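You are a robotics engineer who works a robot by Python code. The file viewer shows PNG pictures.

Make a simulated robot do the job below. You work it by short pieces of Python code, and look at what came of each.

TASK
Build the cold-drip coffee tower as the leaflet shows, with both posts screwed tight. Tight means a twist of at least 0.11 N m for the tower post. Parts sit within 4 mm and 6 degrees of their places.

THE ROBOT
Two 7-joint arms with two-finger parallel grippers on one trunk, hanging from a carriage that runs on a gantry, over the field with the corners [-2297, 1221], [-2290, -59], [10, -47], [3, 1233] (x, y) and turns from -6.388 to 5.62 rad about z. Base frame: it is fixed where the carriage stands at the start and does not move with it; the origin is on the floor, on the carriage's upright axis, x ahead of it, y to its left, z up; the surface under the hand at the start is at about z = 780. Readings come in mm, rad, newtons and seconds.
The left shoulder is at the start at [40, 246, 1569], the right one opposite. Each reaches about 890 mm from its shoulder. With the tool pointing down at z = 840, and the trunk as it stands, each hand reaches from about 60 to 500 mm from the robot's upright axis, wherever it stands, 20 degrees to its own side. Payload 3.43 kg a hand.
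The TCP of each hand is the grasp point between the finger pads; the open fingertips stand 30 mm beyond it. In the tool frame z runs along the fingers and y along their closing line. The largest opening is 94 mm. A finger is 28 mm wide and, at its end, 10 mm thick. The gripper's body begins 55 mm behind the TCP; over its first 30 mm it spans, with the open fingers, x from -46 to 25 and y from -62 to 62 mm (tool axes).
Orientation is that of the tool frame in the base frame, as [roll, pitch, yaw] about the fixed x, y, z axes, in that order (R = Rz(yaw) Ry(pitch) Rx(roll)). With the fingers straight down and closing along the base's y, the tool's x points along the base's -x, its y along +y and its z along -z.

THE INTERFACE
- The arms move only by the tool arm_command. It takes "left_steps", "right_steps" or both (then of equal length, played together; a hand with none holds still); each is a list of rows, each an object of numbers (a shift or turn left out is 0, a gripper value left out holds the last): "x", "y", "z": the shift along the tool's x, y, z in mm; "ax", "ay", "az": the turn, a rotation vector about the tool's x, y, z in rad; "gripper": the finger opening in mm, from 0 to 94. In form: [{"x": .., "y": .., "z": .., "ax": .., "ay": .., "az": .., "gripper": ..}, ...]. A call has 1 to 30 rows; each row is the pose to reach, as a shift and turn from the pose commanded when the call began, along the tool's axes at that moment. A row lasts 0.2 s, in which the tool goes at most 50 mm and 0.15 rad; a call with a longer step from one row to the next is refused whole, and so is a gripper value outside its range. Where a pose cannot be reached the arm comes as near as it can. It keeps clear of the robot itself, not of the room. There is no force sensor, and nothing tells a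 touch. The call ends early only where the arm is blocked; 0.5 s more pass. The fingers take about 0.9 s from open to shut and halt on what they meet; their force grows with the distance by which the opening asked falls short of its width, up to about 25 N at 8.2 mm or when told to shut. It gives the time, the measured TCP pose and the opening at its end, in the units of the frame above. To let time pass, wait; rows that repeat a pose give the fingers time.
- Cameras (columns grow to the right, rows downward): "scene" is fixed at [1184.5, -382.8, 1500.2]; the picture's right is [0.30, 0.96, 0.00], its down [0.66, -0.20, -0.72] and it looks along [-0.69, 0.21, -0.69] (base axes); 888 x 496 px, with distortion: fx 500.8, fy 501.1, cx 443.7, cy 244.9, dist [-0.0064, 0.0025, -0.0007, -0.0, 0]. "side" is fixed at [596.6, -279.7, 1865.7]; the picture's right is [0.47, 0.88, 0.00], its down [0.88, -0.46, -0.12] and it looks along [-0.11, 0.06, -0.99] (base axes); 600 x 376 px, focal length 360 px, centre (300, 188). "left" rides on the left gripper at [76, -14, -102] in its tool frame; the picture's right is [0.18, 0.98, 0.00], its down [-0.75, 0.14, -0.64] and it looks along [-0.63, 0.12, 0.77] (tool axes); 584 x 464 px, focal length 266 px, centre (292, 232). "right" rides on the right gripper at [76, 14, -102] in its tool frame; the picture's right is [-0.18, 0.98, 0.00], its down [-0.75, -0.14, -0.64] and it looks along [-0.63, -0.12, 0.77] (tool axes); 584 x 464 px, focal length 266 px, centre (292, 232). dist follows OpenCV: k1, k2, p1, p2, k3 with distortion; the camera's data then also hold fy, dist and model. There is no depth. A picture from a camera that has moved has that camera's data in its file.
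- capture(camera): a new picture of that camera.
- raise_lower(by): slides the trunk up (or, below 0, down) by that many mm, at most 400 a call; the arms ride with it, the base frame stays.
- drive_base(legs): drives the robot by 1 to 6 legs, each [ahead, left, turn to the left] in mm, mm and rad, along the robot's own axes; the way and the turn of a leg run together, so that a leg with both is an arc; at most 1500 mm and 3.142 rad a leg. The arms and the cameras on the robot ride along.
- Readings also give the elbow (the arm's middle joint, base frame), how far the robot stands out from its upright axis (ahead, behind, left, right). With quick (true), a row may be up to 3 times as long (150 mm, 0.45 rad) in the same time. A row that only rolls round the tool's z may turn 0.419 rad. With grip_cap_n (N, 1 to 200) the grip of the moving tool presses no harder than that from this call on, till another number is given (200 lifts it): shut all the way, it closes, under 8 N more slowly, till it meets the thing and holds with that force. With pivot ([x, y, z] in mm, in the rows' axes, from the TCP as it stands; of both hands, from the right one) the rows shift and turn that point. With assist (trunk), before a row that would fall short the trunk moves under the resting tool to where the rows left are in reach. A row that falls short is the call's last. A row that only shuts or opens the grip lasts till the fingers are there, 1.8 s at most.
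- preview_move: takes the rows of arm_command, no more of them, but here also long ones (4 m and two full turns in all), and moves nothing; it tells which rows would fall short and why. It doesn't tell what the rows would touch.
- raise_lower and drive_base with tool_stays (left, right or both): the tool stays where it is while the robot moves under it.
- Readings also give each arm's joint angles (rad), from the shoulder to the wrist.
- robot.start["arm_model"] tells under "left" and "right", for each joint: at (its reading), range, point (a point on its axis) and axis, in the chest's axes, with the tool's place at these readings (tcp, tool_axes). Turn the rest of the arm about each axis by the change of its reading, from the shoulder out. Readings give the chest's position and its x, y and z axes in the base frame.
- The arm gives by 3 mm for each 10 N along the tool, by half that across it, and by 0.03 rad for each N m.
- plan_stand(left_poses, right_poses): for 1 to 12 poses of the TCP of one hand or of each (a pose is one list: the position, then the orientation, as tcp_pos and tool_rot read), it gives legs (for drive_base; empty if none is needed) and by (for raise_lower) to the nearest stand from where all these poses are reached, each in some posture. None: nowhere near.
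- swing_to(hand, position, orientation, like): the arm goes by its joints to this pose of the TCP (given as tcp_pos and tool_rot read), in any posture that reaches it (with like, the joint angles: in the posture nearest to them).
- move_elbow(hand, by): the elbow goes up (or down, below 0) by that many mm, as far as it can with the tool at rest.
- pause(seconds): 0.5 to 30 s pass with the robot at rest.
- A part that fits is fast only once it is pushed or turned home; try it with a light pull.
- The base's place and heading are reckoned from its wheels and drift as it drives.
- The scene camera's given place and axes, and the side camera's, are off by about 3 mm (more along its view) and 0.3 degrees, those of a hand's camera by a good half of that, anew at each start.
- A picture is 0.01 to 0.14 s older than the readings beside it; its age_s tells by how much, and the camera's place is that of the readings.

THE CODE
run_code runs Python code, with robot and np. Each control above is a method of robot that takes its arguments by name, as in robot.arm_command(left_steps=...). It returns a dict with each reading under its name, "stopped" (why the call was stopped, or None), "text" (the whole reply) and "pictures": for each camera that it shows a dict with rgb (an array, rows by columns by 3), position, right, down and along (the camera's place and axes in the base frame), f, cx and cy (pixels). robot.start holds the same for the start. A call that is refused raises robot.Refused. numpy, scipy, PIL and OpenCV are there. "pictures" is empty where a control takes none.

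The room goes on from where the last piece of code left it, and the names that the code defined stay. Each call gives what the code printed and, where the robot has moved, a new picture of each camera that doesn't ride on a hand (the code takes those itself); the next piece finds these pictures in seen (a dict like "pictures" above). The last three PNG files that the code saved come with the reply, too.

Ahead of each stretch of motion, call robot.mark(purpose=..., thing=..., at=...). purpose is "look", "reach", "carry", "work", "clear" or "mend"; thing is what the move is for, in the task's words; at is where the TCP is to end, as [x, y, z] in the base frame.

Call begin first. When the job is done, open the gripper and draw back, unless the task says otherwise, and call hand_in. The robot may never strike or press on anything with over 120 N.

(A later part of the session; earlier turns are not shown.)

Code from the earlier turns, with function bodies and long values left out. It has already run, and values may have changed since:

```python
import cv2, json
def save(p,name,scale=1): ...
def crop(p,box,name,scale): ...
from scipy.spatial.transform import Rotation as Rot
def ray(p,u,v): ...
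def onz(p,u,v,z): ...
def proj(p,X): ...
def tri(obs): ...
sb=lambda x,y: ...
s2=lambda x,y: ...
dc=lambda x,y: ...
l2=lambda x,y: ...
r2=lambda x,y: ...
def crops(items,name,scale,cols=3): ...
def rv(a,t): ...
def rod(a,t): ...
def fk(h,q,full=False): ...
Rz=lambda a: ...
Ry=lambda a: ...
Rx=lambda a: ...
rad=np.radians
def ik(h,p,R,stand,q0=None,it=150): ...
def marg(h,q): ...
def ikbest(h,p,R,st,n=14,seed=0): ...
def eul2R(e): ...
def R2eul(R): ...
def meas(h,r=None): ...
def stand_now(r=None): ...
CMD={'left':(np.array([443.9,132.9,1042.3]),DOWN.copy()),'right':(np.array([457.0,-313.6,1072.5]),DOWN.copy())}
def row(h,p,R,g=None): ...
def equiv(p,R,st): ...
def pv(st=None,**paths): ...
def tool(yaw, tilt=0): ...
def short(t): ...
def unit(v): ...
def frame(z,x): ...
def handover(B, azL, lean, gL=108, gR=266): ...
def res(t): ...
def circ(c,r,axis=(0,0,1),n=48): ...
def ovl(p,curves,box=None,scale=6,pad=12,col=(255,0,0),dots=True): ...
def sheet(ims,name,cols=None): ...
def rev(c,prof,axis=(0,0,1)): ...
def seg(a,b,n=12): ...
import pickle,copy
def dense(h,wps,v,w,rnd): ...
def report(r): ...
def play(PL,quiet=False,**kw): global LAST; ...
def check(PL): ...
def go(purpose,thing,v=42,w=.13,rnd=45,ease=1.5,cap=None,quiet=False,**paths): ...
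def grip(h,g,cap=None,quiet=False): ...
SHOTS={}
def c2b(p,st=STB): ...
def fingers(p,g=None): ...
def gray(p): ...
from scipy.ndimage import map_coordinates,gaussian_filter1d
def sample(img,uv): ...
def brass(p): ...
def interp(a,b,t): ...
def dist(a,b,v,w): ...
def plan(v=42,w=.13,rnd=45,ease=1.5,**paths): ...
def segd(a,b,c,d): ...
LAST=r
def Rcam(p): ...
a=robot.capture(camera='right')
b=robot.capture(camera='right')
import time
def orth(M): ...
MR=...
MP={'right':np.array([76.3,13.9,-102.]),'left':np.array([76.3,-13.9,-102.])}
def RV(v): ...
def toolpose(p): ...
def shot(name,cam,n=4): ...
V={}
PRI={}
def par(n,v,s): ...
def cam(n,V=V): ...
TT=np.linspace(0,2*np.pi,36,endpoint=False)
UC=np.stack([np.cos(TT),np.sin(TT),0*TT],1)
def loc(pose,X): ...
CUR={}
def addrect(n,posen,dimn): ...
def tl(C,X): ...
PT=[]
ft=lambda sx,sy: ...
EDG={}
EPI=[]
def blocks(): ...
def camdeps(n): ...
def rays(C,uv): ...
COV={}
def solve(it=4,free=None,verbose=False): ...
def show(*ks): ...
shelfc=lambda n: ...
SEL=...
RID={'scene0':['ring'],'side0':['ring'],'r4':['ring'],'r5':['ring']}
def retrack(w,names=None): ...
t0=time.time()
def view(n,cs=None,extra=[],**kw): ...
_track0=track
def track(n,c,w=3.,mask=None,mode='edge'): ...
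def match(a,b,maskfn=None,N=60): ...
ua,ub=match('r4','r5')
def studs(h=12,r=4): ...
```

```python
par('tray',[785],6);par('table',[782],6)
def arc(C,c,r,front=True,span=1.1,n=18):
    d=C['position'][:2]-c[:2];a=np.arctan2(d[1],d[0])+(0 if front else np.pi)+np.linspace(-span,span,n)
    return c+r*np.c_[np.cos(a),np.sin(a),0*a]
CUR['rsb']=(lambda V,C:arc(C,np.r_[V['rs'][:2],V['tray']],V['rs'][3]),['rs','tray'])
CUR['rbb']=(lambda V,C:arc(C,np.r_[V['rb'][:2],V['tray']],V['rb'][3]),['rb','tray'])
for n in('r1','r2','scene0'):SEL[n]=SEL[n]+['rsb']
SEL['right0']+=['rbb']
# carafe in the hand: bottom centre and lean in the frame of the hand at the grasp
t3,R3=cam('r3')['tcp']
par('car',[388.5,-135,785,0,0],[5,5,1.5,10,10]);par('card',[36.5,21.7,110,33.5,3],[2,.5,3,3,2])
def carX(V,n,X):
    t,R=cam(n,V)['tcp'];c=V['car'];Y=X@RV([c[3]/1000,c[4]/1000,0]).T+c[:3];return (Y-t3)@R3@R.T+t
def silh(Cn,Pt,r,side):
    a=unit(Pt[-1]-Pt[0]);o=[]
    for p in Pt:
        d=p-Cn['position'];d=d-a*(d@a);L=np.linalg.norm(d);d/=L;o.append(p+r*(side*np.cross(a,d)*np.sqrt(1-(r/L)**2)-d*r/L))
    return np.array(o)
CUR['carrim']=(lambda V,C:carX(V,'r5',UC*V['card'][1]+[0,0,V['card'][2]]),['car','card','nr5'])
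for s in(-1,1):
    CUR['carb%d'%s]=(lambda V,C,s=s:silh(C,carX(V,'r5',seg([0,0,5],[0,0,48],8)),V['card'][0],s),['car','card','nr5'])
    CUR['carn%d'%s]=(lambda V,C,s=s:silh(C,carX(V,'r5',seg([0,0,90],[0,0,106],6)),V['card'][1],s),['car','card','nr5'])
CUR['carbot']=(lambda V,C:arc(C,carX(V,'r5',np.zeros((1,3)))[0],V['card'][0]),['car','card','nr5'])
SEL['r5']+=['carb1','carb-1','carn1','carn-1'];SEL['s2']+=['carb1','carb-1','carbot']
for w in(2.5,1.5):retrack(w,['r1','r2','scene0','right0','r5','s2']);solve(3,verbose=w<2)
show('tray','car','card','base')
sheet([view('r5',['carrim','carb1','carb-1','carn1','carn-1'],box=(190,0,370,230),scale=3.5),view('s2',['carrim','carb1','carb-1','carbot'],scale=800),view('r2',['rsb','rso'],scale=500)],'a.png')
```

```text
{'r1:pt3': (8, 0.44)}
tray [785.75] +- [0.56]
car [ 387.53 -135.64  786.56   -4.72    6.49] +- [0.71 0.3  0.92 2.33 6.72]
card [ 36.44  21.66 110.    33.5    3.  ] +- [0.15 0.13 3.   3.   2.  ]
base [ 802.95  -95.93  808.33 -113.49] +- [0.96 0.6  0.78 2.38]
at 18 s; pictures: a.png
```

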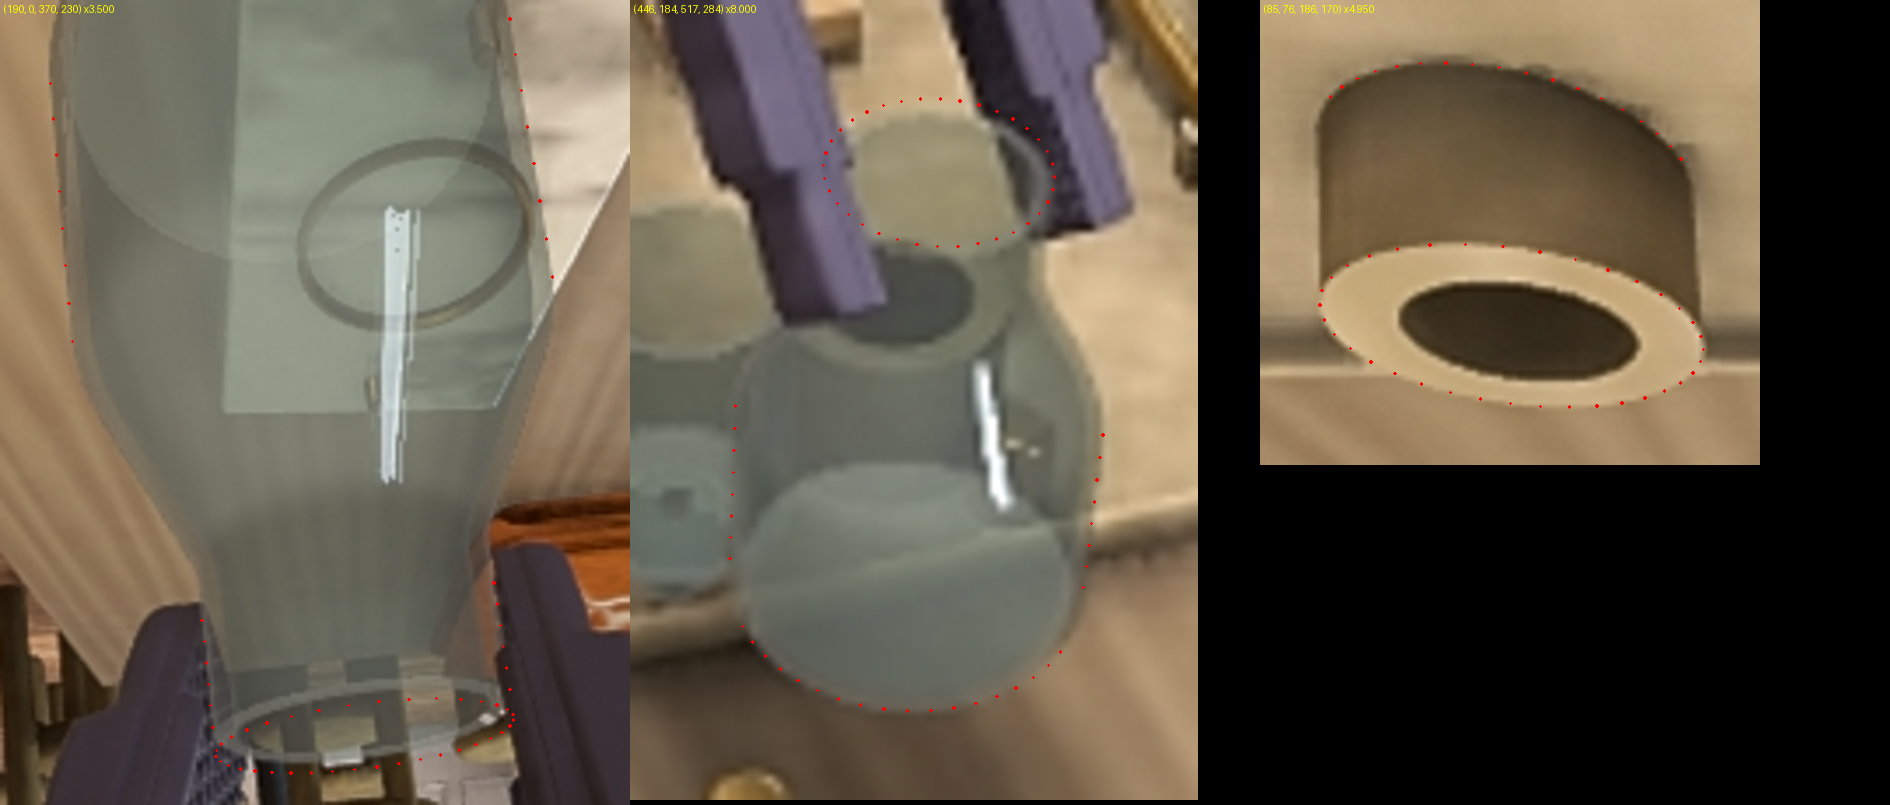

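```python
carT=R3.T@(V['car'][:3]-t3)
CMD['right']=copy.deepcopy(cam('r5')['tcp'])
Rp=tool(10,42);BC=V['base'][:3].copy()
pp=BC-Rp@carT;print(pp)
go('carry','carafe',v=35,right=[(pp+[-15,0,65],Rp),(pp+[0,0,11],Rp)],rnd=40)
r=shot('r6','right');s=shot('s3','scene');d=shot('d3','side')
t,R=toolpose(r);cb=t+R@carT;print('bottom',cb,'target',BC)
cc=[circ(cb,36.5,n=36),CUR['ring'][0](V,None)]
sheet([ovl(cam('r6'),cc,box=(130,0,450,230),scale=2.6),ovl(cam('s3'),cc,scale=600)],'a.png')
```

```text
[796.93 -97.49 923.56]
left tcp [272.8 142.8 945.2] err [-0.1  0.   0. ] rot(mrad) [ 1. -1. -3.] grip 17.3 q [ 0.18 -0.03 -1.67  0.46  0.97  0.67  0.97]
right tcp [797.3 -99.  935.7] err [ 0.37 -1.51  1.14] rot(mrad) [ 3. -0.  4.] grip 43.3 q [ 0.23  0.27  0.63  0.77 -0.06 -0.38  0.07]
stopped: None stand [7.4, -40.5, 0.85] [6.8, -40.7, 1567.9] t 19.6
bottom [803.98 -96.55 819.62] target [802.95 -95.93 808.33]
at 20 s; pictures: scene, side, a.png
```

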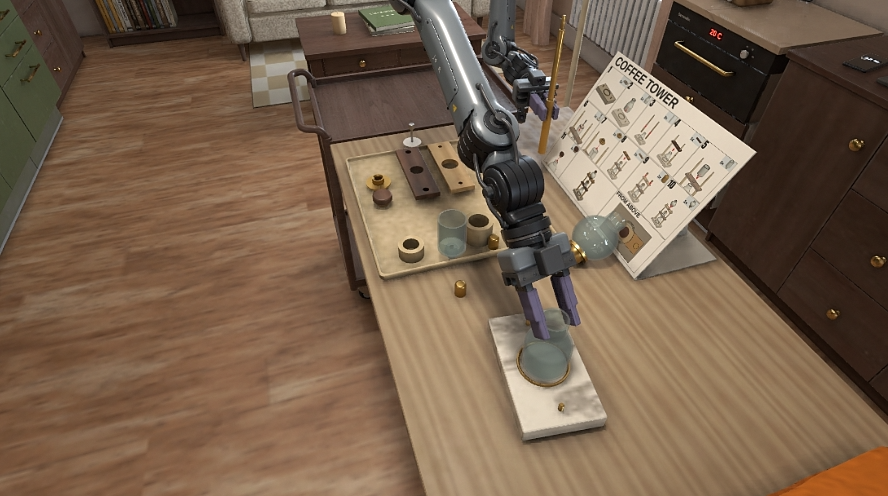

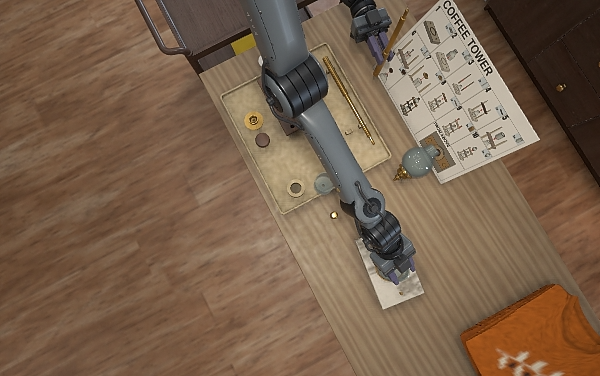

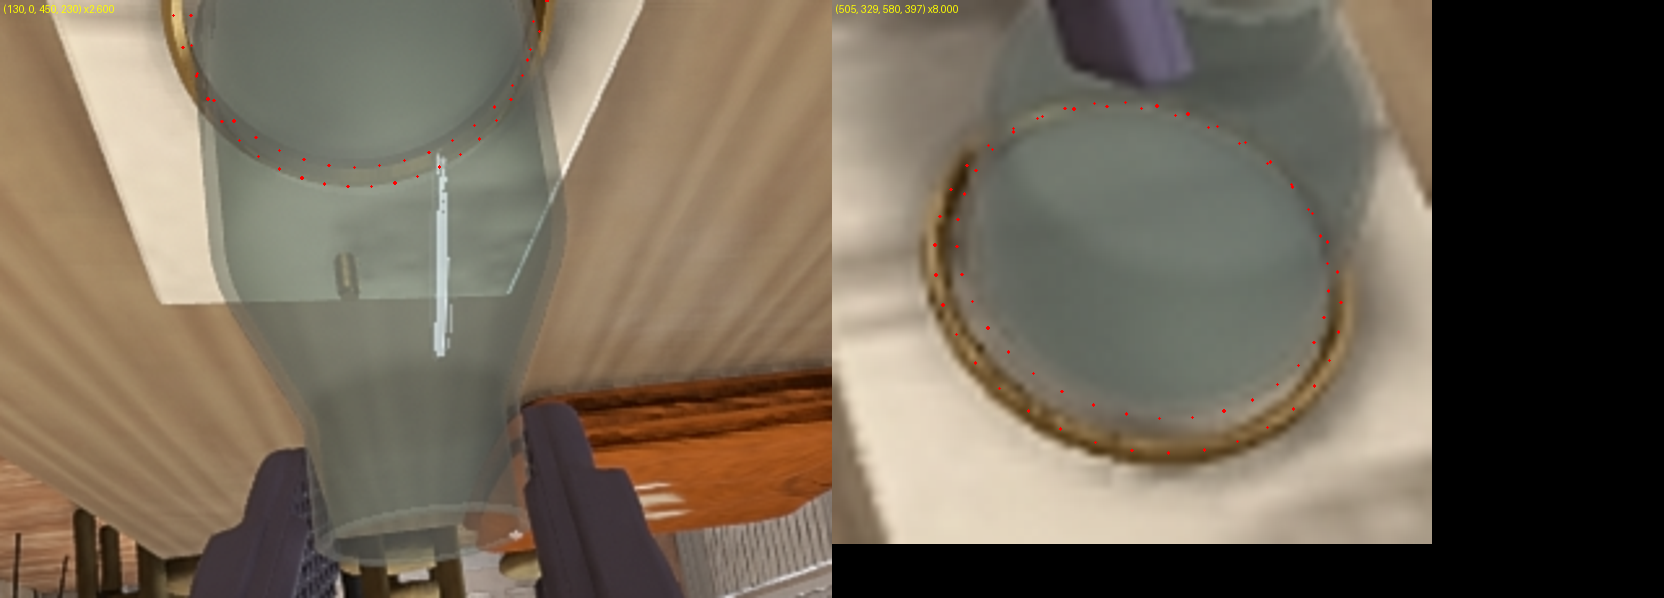

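```python
SEL['r6']=['basee0','basee1','basee2']
for w in(2.5,1.5):retrack(w,['r6']);solve(2)
show('base');t,R=cam('r6')['tcp'];cb=t+R@carT;dlt=V['base'][:3]-cb+[0,0,-.3];print(dlt)
go('carry','carafe',v=8,right=[(CMD['right'][0]+dlt,Rp)])
robot.mark(purpose='clear',thing='carafe',at=[float(x) for x in CMD['right'][0]])
grip('right',62)
shot('r7','right');shot('s4','scene');shot('l6','left');shot('d4','side')
tL,RLm=toolpose(SHOTS['l6']);c=tL+RLm[:,2]*13;a=-RLm[:,0]
pm=rev(c-a*110,[(0,8.7),(135,8.7),(285,6),(311,4)],a)
sheet([ovl(cam('r7'),[CUR['ring'][0](V,None)],box=(130,0,450,230),scale=2.6),ovl(cam('s4'),pm,scale=900),ovl(cam('d4'),pm,scale=800)],'a.png')
sheet([ovl(cam('s4'),pm,scale=900),ovl(cam('s4'),[CUR['ring'][0](V,None)],scale=500),ovl(cam('d4'),pm,scale=800)],'a.png')
```

```text
base [ 803.79  -96.41  808.34 -114.4 ] +- [0.79 0.42 0.65 1.95]
[  0.15  -0.14 -11.35]
left tcp [273.1 142.8 945.3] err [0.2 0.  0.1] rot(mrad) [-1.  1. -6.] grip 17.3 q [ 0.18 -0.03 -1.67  0.46  0.97  0.67  0.97]
right tcp [798.6 -98.4 927.2] err [ 1.52 -0.77  3.99] rot(mrad) [ 2. -1.  5.] grip 43.3 q [ 0.26  0.28  0.62  0.71 -0.05 -0.34  0.07]
stopped: None stand [7.4, -40.5, 0.85] [6.9, -40.6, 1568.0] t 20.3
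left tcp [273.1 142.6 945.2] err [ 0.2 -0.2  0. ] rot(mrad) [ 1. -1. -3.] grip 17.3 q [ 0.18 -0.03 -1.67  0.46  0.97  0.67  0.97]
right tcp [798.2 -97.5 922.8] err [ 1.12  0.13 -0.41] rot(mrad) [ 2. -1.  5.] grip 62.2 q [ 0.26  0.28  0.62  0.69 -0.05 -0.33  0.07]
stopped: None stand [7.4, -40.5, 0.85] [6.9, -40.7, 1567.9] t 21.1
at 21 s; pictures: scene, side, a.png
```

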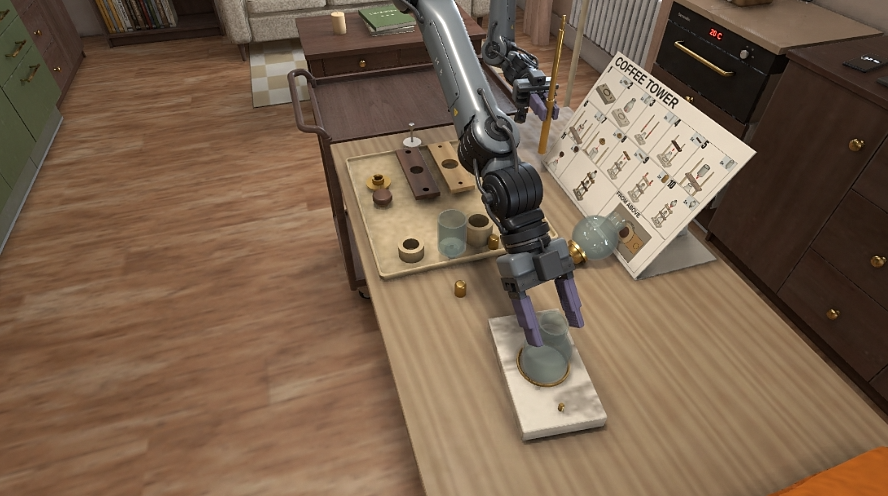

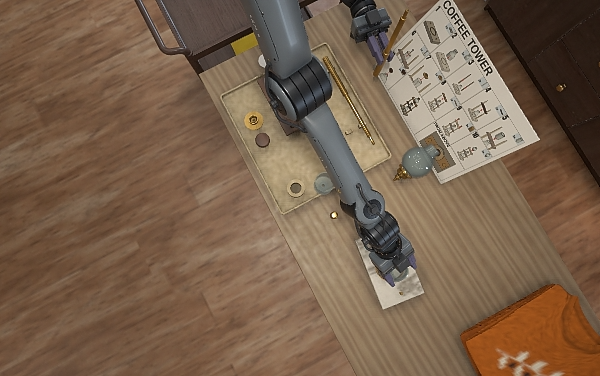

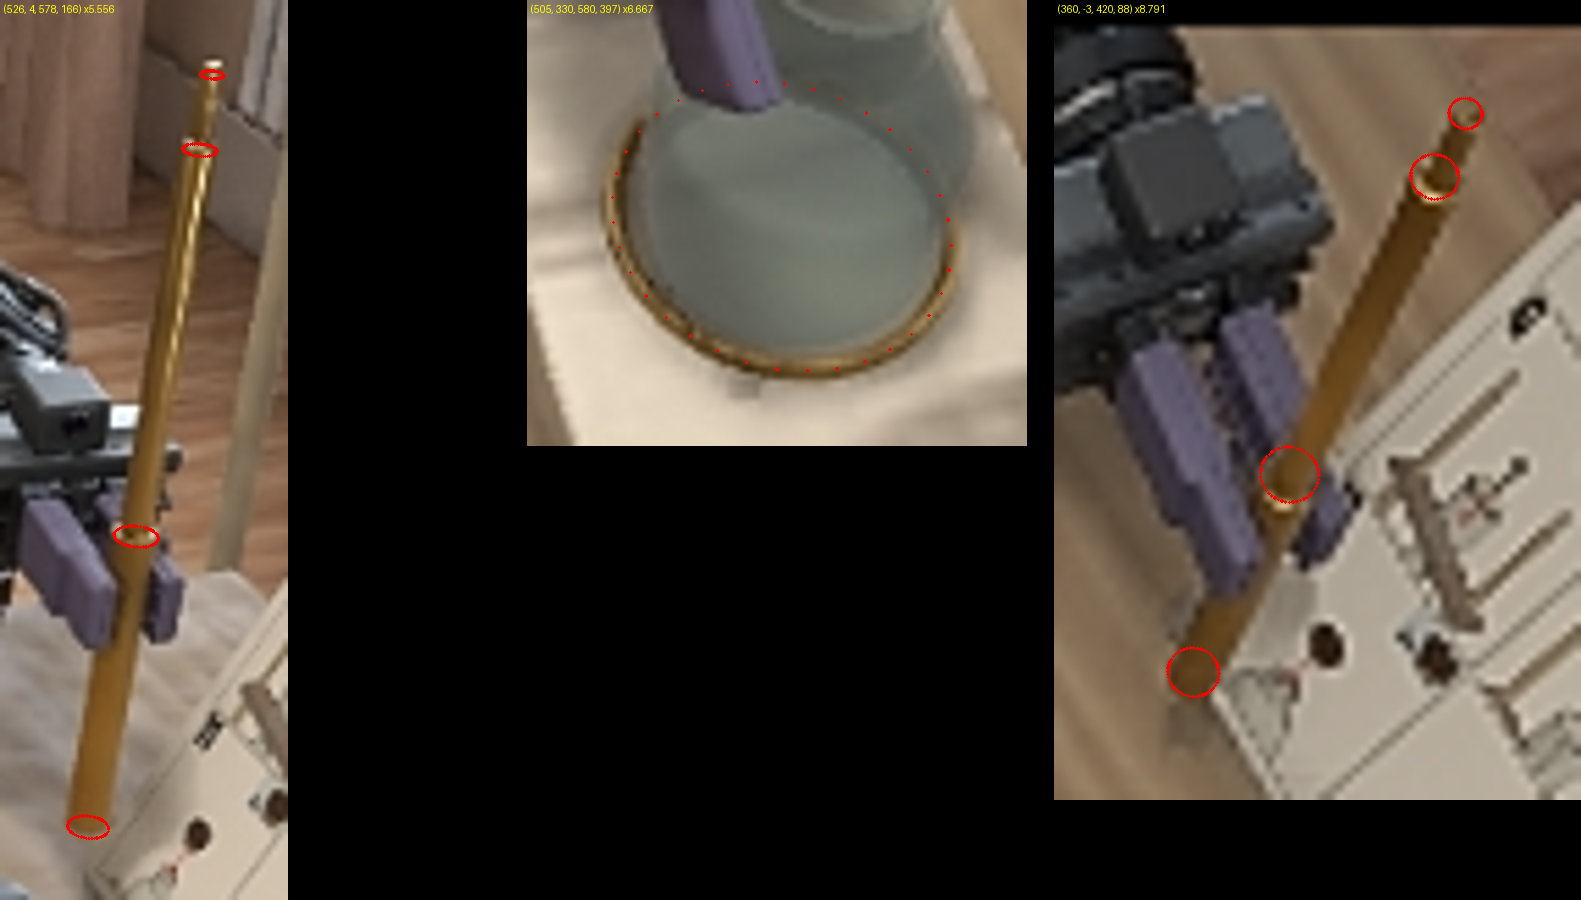

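```python
par('car2',[803.8,-96.4,809,0,0],[5,5,5,40,40]);par('card',[36.45,21.66,108,33.5,3],[.1,.1,2,3,2])
c2=lambda V,X:X@RV([V['car2'][3]/1000,V['car2'][4]/1000,0]).T+V['car2'][:3]
ms=lambda:[c2(V,UC*21.66+[0,0,108]),c2(V,UC*36.45)]+[c2(V,UC*36.45+[0,0,53])]
cr=[carX(V,'r6',UC*21.66+[0,0,108]),carX(V,'r6',UC*36.45),carX(V,'r6',UC*36.45+[0,0,53])]
sheet([ovl(cam('r6'),cr,box=(170,0,380,240),scale=3.5),ovl(cam('r7'),ms(),box=(170,0,380,240),scale=3.5)],'a.png')
sheet([ovl(cam('s3'),cr,box=(508,295,588,395),scale=8),ovl(cam('s4'),ms(),box=(508,295,588,395),scale=8)],'b.png')
```

```text
at 21 s; pictures: a.png, b.png
```

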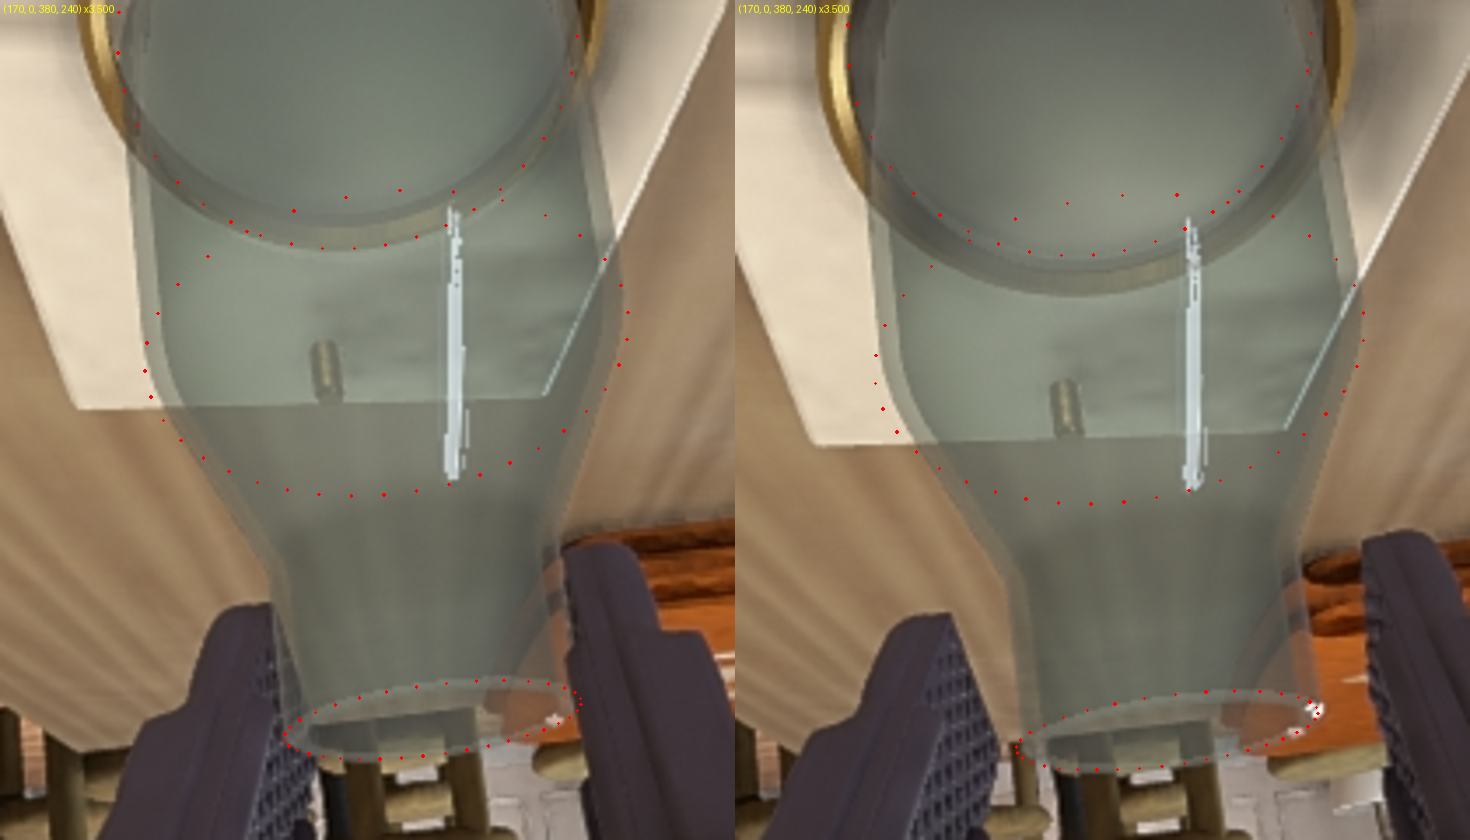

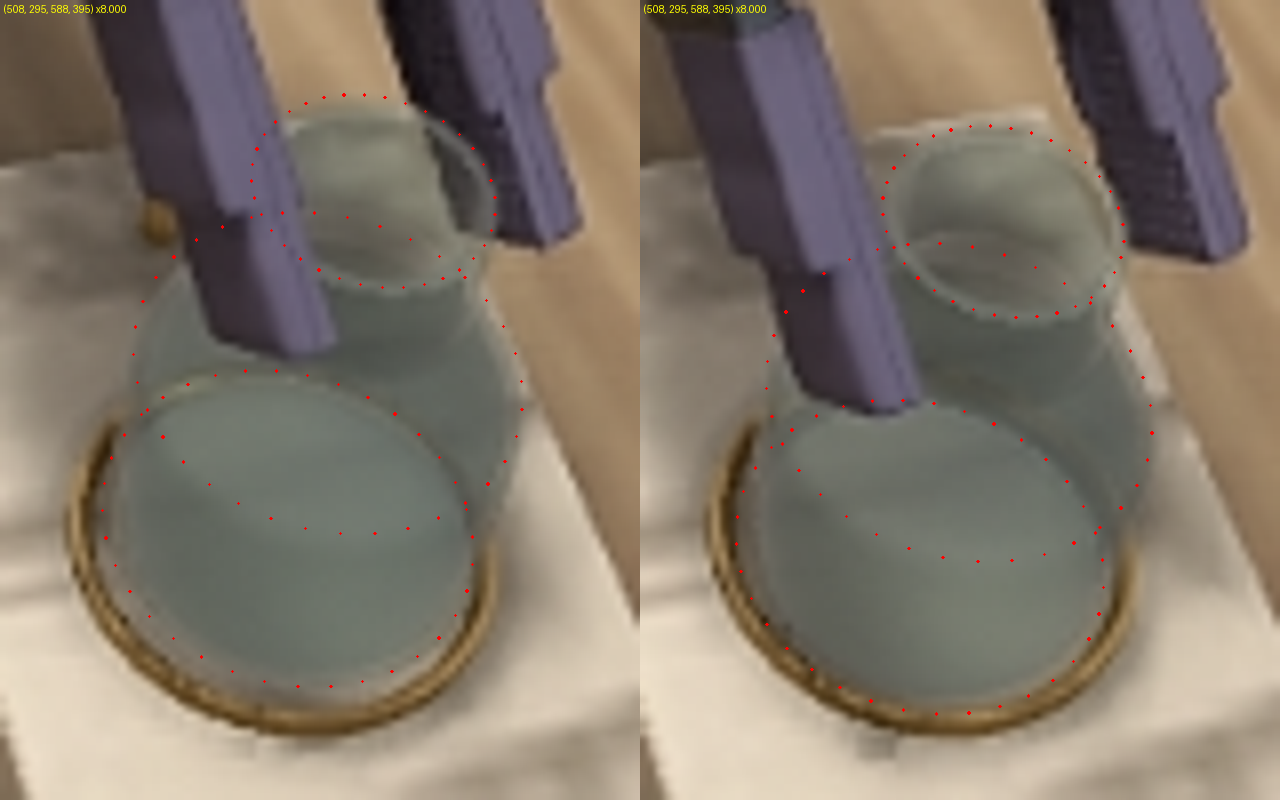

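```python
def shot(name,cam,n=4):
    last=None
    for _ in range(8):
        p=robot.capture(camera=cam if cam in CMD else 'right')['pictures'][cam if cam in CMD else 'right']
        if last is not None and np.linalg.norm(p['position']-last)<.11:break
        last=p['position']
    rs=[robot.capture(camera=cam)['pictures'][cam] for _ in range(n)];p=rs[-1];p['cam']=cam
    p['rgb']=np.mean([x['rgb'] for x in rs],0).round().astype(np.uint8)
    if cam in CMD:
        p['tcp']=meas(cam);p['cmd']=copy.deepcopy(CMD[cam]);p['q']=LAST[cam+'_joint angles'];p['g']=LAST[cam+'_gripper_width']
        R2=orth(Rcam(p))@MR[cam].T;t2=p['position']-R2@MP[cam]
        if np.linalg.norm(t2-p['tcp'][0])>1.9 or np.linalg.norm(Rot.from_matrix(R2@p['tcp'][1].T).as_rotvec())>.005:
            p['tp']=(t2,R2);print(name,'unsettled reading',t2-p['tcp'][0])
    p['stand']=stand_now();SHOTS[name]=p;return p
par('postd',[133,285,313,8.7,6,4],[3,3,3,.3,.6,.6])
def mkpost(n,B,sig=(4,4,4,20,20),axis=(0,0,1)):
    a0=unit(axis);par(n,np.r_[B,a0[0]/a0[2]*1000,a0[1]/a0[2]*1000],sig)
    ax=lambda V:unit([V[n][3]/1000,V[n][4]/1000,1]);pt=lambda V,s:V[n][:3]+np.outer(s,ax(V))
    for s in(-1,1):
        for k,(f,ri) in {'a':(lambda d:np.linspace(4,80,12),3),'a2':(lambda d:np.linspace(6,128,16),3),'b':(lambda d:np.linspace(140,278,18),4),'c':(lambda d:np.linspace(290,310,6),5)}.items():
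            CUR[f'{n}{k}{s}']=(lambda V,C,f=f,ri=ri,s=s:silh(C,pt(V,f(None)),V['postd'][ri],s),[n,'postd'])
    CUR[n+'bot']=(lambda V,C:arc(C,V[n][:3],V['postd'][3],span=1.,n=8),[n,'postd'])
    CUR[n+'top']=(lambda V,C:arc(C,pt(V,[V['postd'][2]])[0],V['postd'][5],front=False,span=1.,n=6),[n,'postd'])
    return lambda:rev(V[n][:3],[(0,V['postd'][3]),(V['postd'][0],V['postd'][3]),(V['postd'][1],V['postd'][4]),(V['postd'][2],V['postd'][5])],ax(V)),pt
ps=lambda n,ks:[f'{n}{k}{s}' for k in ks for s in(-1,1)]
pA,ptA=mkpost('hA',c-a*110,axis=a)
SEL['s4']=ps('hA','abc')+['hAbot','hAtop'];SEL['d4']=ps('hA','bc')+['hAtop'];SEL['l6']=ps('hA','a')
for w in(2.5,1.5,1.2):retrack(w,['s4','d4','l6']);solve(2,verbose=w<1.3)
show('hA','postd','T');tL,RLm=cam('l6')['tcp'];print('in left tool frame',RLm.T@(V['hA'][:3]-tL),RLm.T@unit(np.r_[V['hA'][3:]/1000,1])*1000)
sheet([view('s4',extra=pA(),scale=800),view('d4',extra=pA(),scale=700),view('l6',box=(230,0,380,290),scale=2.7)],'a.png')
```

```text
{'s4:hAb-1': (17, 0.51), 'r1:pt3': (8, 0.46)}
hA [287.49 140.35 839.03   2.74   0.55] +- [1.26 0.45 1.07 3.84 2.34]
postd [133.   285.   312.5    8.52   6.03   3.53] +- [3.   3.   0.88 0.09 0.14 0.14]
T [-1.39  0.45 -1.16] +- [0.6  1.02 1.35]
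in left tool frame [106.61  -0.69  15.42] [-1000.      -0.95     2.57]
at 21 s; pictures: a.png
```

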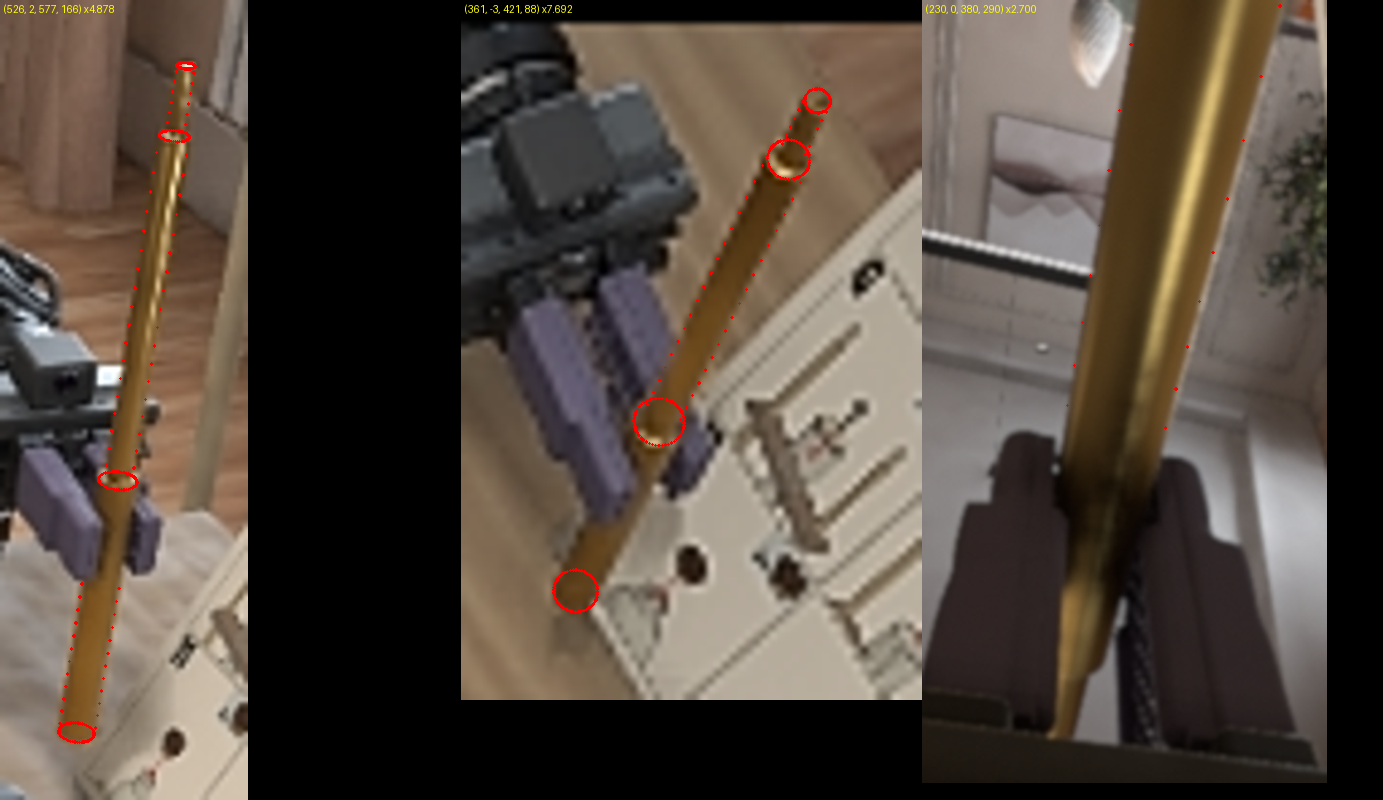

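```python
def hopose(n,RLm,gR=266):
    a=unit(np.r_[V[n][3:]/1000,1]);return V[n][:3]+a*gR,frame(-a,Rz(rad(-90))@RLm[:,2]),a
pR,RR,a=hopose('hA',RLm);print(pR,R2eul(RR))
p0=CMD['right'][0]
path=[(p0-Rp[:,2]*60+[0,0,15],Rp),((560,-70,1060),tool(45,20),50),(pR+RR[:,0]*100+[40,0,15],tool(80,3)),(pR+RR[:,0]*45+[0,0,12],RR)]
PL=plan(right=path,rnd=70);print(check(PL))
q=LAST['right_joint angles']
for p,R,g in PL['right'][::2]:
    q,e,ea,pts=ik('right',p,R,stand_now(),q);print(p.round(),g,q,pts[3].round())
```

```text
[ 288.22  140.49 1105.03] [ 3.14 -0.   -1.68]
(17, 'every row is in reach')
[790. -99. 934.] 62.0 [ 0.21  0.24  0.63  0.83 -0.05 -0.4   0.08] [ 354. -170. 1256.]
[ 734. -100.  989.] 50.0 [-0.02  0.12  0.65  1.33 -0.14 -0.7   0.1 ] [ 275. -196. 1233.]
[ 664.  -88. 1019.] 50.0 [-0.14  0.03  0.69  1.61 -0.39 -0.94  0.11] [ 228. -210. 1230.]
[ 596.  -75. 1046.] 50.0 [-0.15 -0.09  0.8   1.81 -0.77 -1.18  0.15] [ 195. -190. 1229.]
[ 523.  -52. 1069.] 50.0 [-0.07 -0.29  0.94  1.96 -1.14 -1.42  0.14] [ 161. -127. 1236.]
[ 452.  -20. 1087.] 50.0 [-0.33 -0.36  0.52  2.17 -0.34 -1.53 -0.49] [  86. -163. 1255.]
[ 381.   12. 1104.] 50.0 [-0.48 -0.21  0.2   2.26 -0.39 -1.64 -0.28] [  86. -225. 1259.]
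[ 314.   53. 1118.] 50.0 [-0.47 -0.08 -0.09  2.27 -0.44 -1.78 -0.07] [ 114. -247. 1253.]
[ 283.   96. 1117.] 50.0 [-0.36 -0.05 -0.25  2.17 -0.47 -1.87  0.06] [ 141. -223. 1241.]
at 21 s; pictures: scene, side
```

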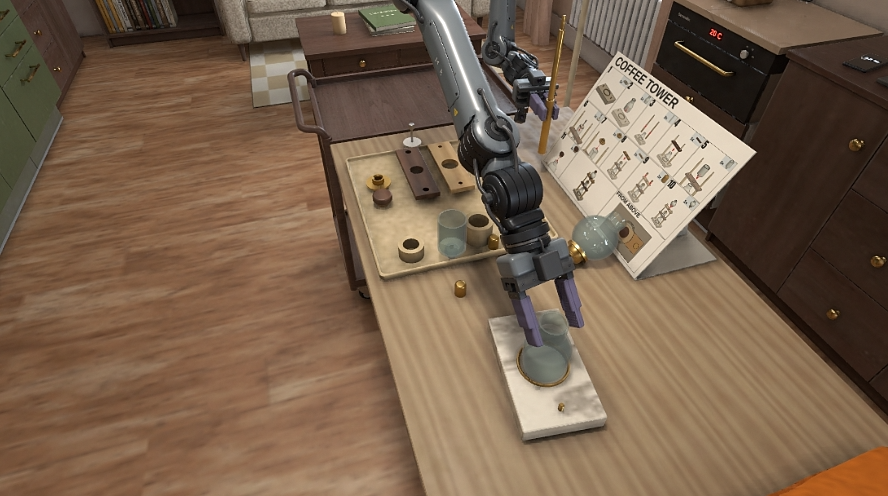

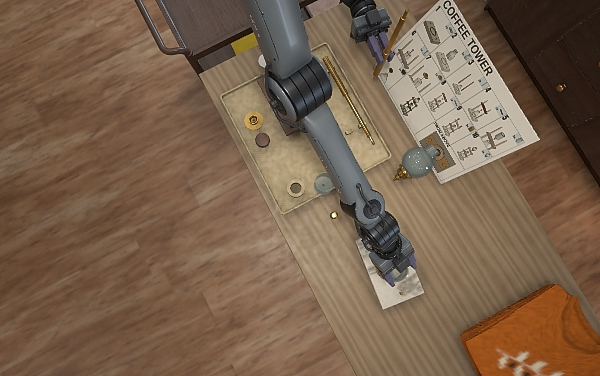

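```python
robot.mark(purpose='reach',thing='tower post',at=[float(x) for x in pR]);play(PL)
shot('r8','right');shot('s5','scene');shot('d5','side');shot('l7','left')
SEL['r8']=ps('hA','ab');SEL['s5']=['basee1','basee2','basee3']
im0=view('r8',extra=pA(),box=(170,0,420,290),scale=3)
for w in(2.5,1.5):retrack(w,['r8']);solve(2,verbose=w<2)
show('hA','postd','mright','base')
sheet([im0,view('r8',extra=pA(),box=(170,0,420,290),scale=3)],'a.png')
```

```text
left tcp [272.9 142.6 945.1] err [ 0.  -0.2 -0.1] rot(mrad) [ 1. -1. -2.] grip 17.3 q [ 0.18 -0.03 -1.67  0.45  0.96  0.68  0.97]
right tcp [ 284.1   95.5 1117.8] err [ 0.7  -0.25  0.74] rot(mrad) [ 3. -2.  2.] grip 50.2 q [ 1.16  0.55 -1.79  2.1  -1.36 -0.53  2.5 ]
stopped: None stand [7.4, -40.6, 0.85] [6.8, -40.7, 1568.2] t 27.7
l7 unsettled reading [-1.49  0.97  0.98]
{'s4:hAb-1': (17, 0.48), 'r1:pt3': (8, 0.45)}
hA [289.03 140.08 839.95   1.46   0.62] +- [0.55 0.43 0.91 1.28 1.57]
postd [133.   285.   311.91   8.64   6.27   3.53] +- [3.   3.   0.66 0.06 0.07 0.14]
mright [-0.53  0.33 -0.05  0.66 -3.85 -2.34] +- [0.46 0.25 0.48 1.15 1.24 1.09]
base [ 804.28  -96.26  808.37 -115.83] +- [0.7  0.39 0.57 1.68]
at 28 s; pictures: scene, side, a.png
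```

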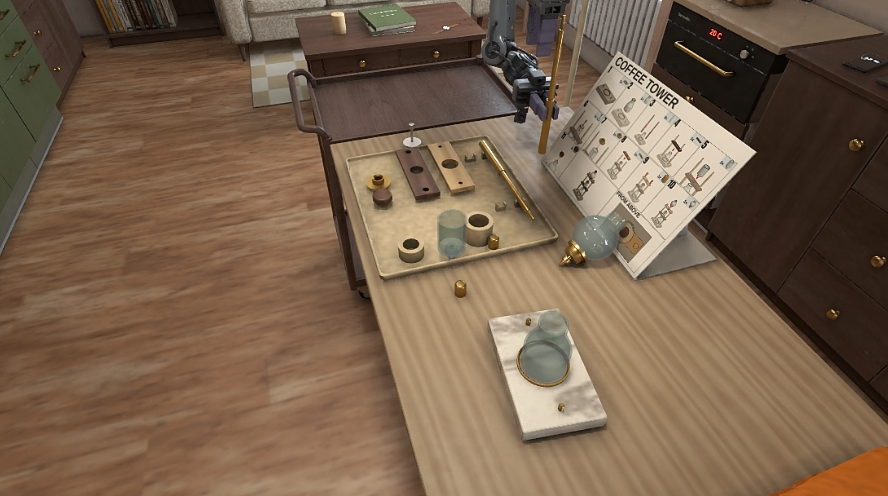

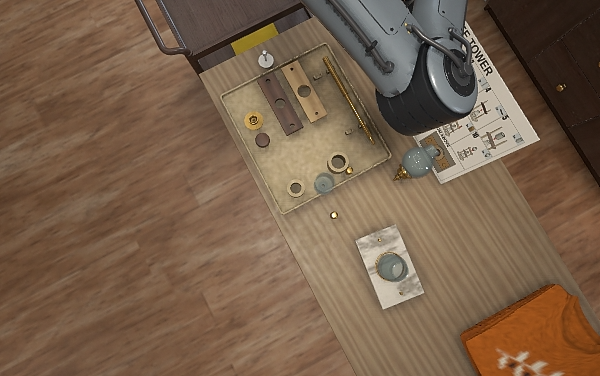

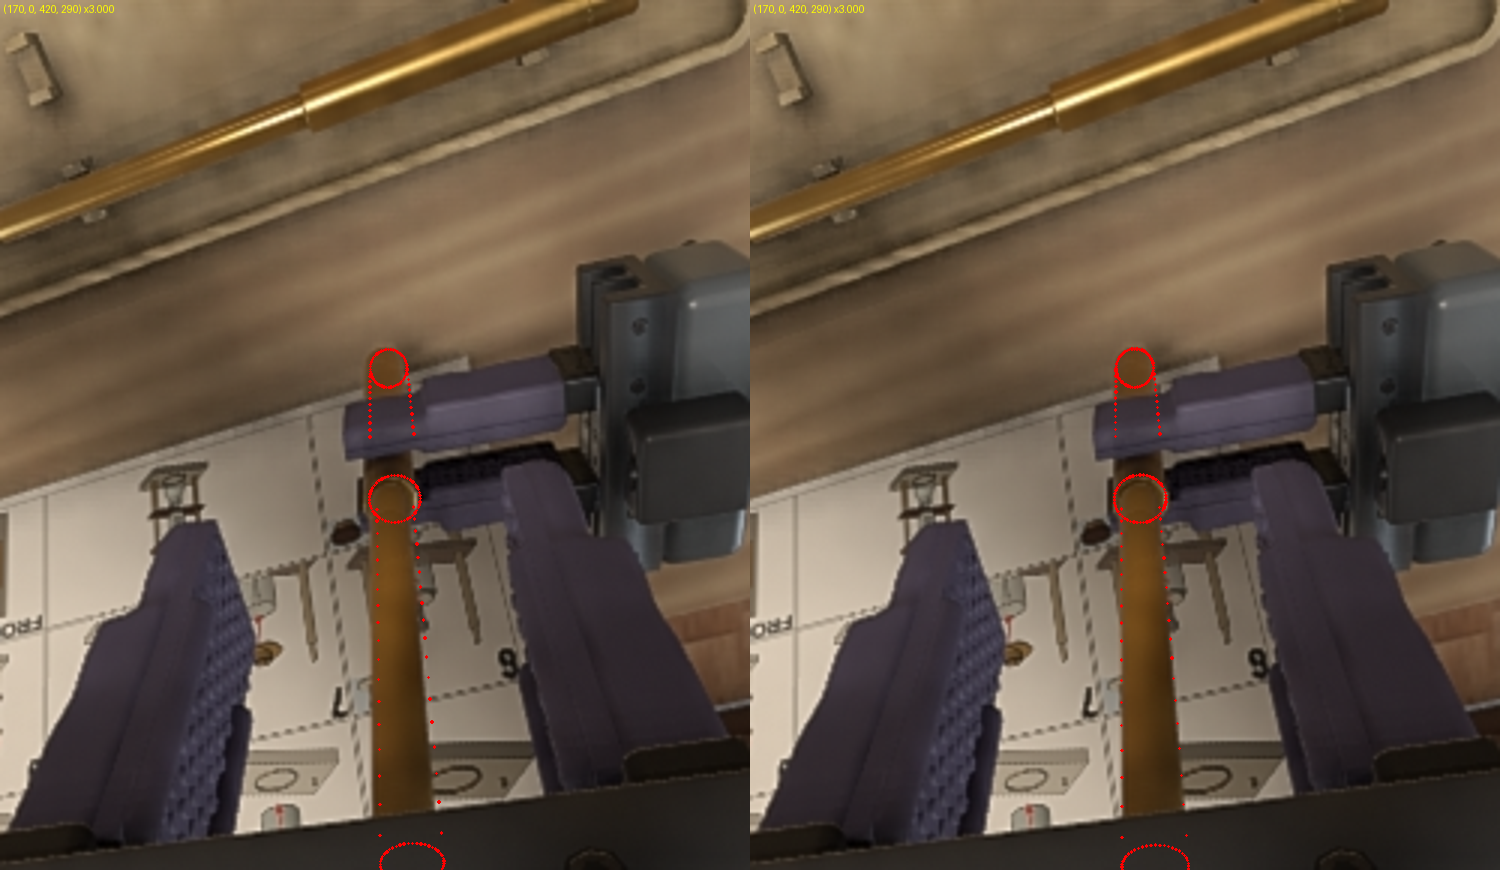

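```python
print(LAST['right_elbow'])
pR,RR,a=hopose('hA',RLm,265.5);t8,R8=cam('r8')['tcp'];e8=t8-CMD['right'][0];E8=R8@CMD['right'][1].T
print(pR,e8,Rot.from_matrix(E8).as_rotvec()*1000)
RRc=RV(-.6*Rot.from_matrix(E8).as_rotvec())@RR;pRc=pR-.6*e8
STUD={k:loc(V['base'],[s*80,0,0])[0] for k,s in(('near',-1),('far',1))};print(STUD)
for yawend in(84,130,170):
  for mid in [((420,60,1130),tool(84)),((450,0,1140),tool(100))]:
    print(yawend,res(pv(None,right=[(pRc,RRc),(pRc+[40,0,10],RRc),mid,((700,-10,1130),tool(yawend))])))
```

```text
[515.6, -64.7, 1440.5]
[ 289.42  140.25 1105.45] [0.25 0.45 0.46] [ 2.81 -2.69  2.96]
{'near': array([724.81, -87.02, 808.37]), 'far': array([ 883.74, -105.51,  808.37])}
84 ok
84 ok
130 ok
130 ok
170 ok
170 ok
at 28 s; pictures: scene, side
```

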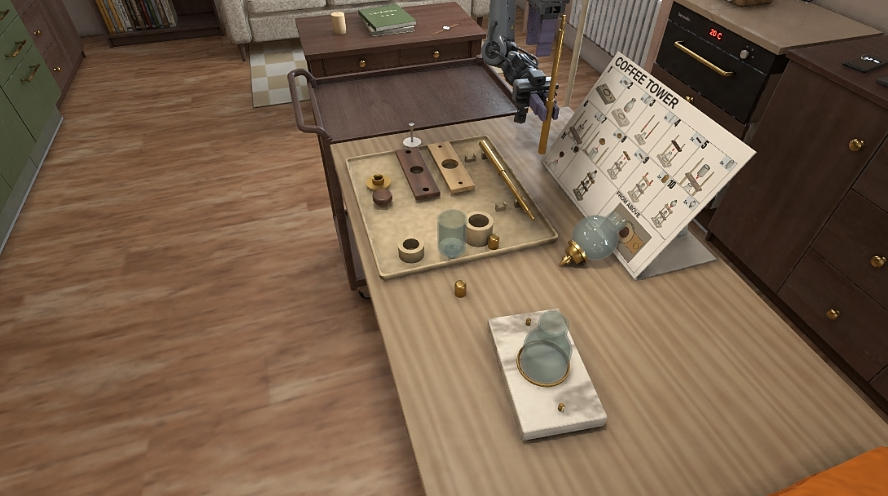

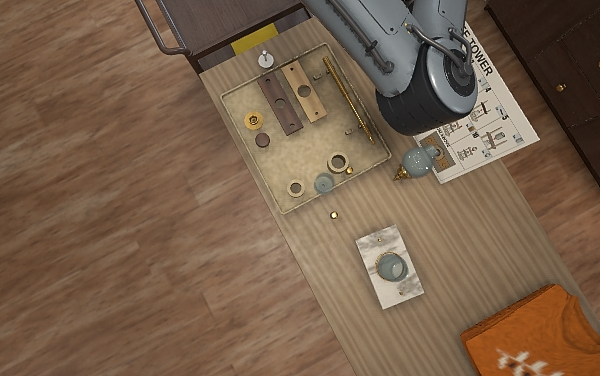

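```python
def settled(h,name):
    p=shot(name,h);t,R=toolpose(p);print(name,'tcp',t,'err',t-CMD[h][0],'rot',Rot.from_matrix(R@CMD[h][1].T).as_rotvec()*1000);return t,R
go('reach','tower post',v=25,right=[(pRc,RRc)])
t,R=settled('right','r9')
SEL['r9']=ps('hA','b')
for w in(2.5,1.5):retrack(w,['r9']);solve(2)
t,R=cam('r9')['tcp']
print('post in right tool frame: at tcp',R.T@(ptA(V,[265.5])[0]-t),'bottom',R.T@(V['hA'][:3]-t))
view('r9',extra=pA(),box=(170,50,420,290),scale=3).save('a.png')
```

```text
left tcp [273.  142.8 945.2] err [0.1 0.  0. ] rot(mrad) [-0. -0. -8.] grip 17.3 q [ 0.18 -0.03 -1.67  0.45  0.97  0.67  0.98]
right tcp [ 289.6  139.  1106. ] err [ 0.33 -0.98  0.82] rot(mrad) [ 5. -1.  4.] grip 50.2 q [ 1.27  0.44 -1.9   1.96 -1.24 -0.43  2.45]
stopped: None stand [7.4, -40.5, 0.85] [6.9, -40.6, 1568.0] t 28.9
r9 tcp [ 289.02  138.98 1106.13] err [-0.25 -1.    0.95] rot [ 4.68 -2.16  3.99]
post in right tool frame: at tcp [-1.12 -0.11  0.71] bottom [ -0.3   -0.1  266.21]
at 29 s; pictures: scene, side, a.png
```

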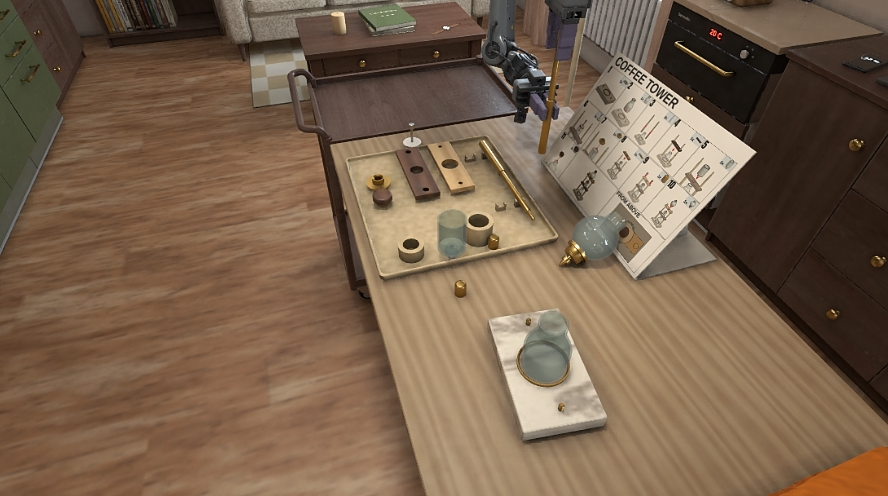

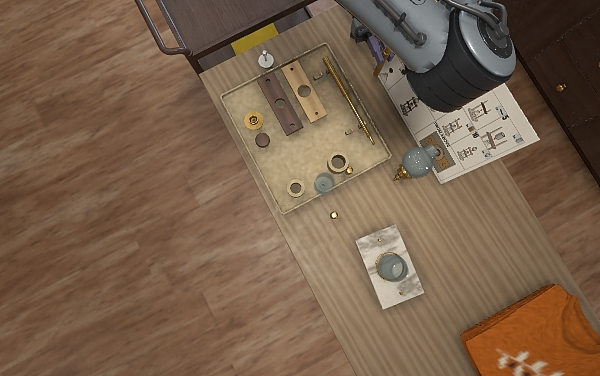

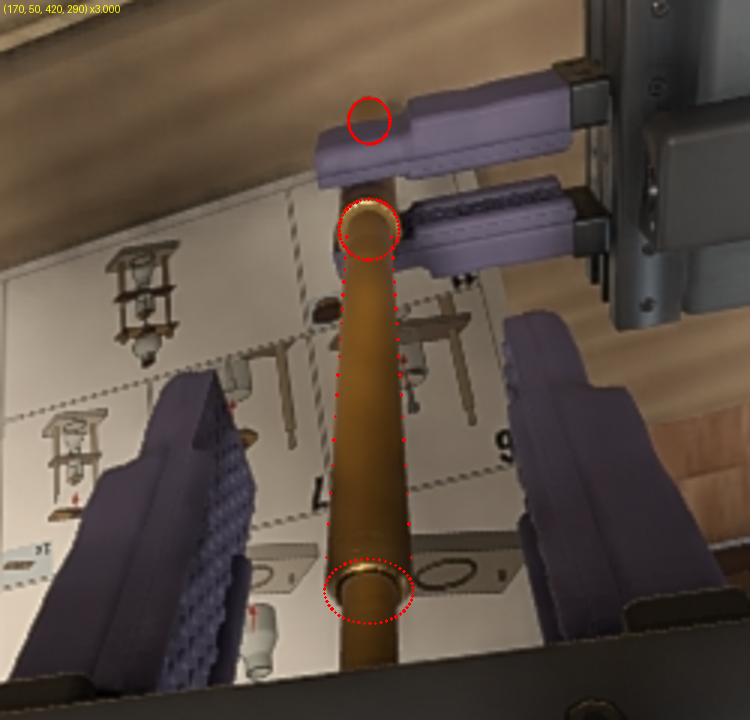

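```python
robot.mark(purpose='reach',thing='tower post',at=[float(x) for x in CMD['right'][0]])
grip('right',0,quiet=True);print(LAST['right_gripper_width'])
robot.mark(purpose='clear',thing='tower post',at=[float(x) for x in CMD['left'][0]])
grip('left',40)
t,R=settled('right','r10');shot('s6','scene')
sheet([view('r9',[],extra=pA(),box=(170,50,420,290),scale=3),view('r10',[],extra=pA(),box=(170,50,420,290),scale=3)],'a.png')
pr=CMD['right'][0];pl=CMD['left'][0]
def pathA():return dict(right=[(pr+[70,-8,8],RRc),((470,30,1125),tool(105)),((640,-10,1125),tool(135)),((845,-30,1120),tool(160))],
  left=[(pl+[-25,0,10],CMD['left'][1]),((240,100,1000),tool(0,50)),((250,40,1040),tool(0.4))])
PL=plan(rnd=70,**pathA());print(check(PL))
```

```text
12.5
left tcp [273.  142.6 945.2] err [ 0.1 -0.2  0. ] rot(mrad) [-0. -0. -3.] grip 40.4 q [ 0.18 -0.03 -1.67  0.45  0.97  0.67  0.98]
right tcp [ 290.3  138.5 1104.5] err [ 1.03 -1.48 -0.68] rot(mrad) [-5.  1.  4.] grip 12.5 q [ 1.26  0.44 -1.9   1.96 -1.24 -0.42  2.45]
stopped: None stand [7.4, -40.5, 0.85] [6.9, -40.7, 1568.0] t 30.6
r10 unsettled reading [-0.66  1.31  1.38]
r10 tcp [ 289.64  139.81 1105.88] err [ 0.37 -0.17  0.7 ] rot [-3.69  0.56  4.19]
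(16, 'right hand would fall short: row 16 (row 16: joint 3 at its end (1 is at the shoulder); short by 7.0 mm and 0.017 rad; another posture of the arm reaches the last pose; with assist the robot looks for a place from which the rows are in reach)')
at 31 s; pictures: scene, side, a.png
```

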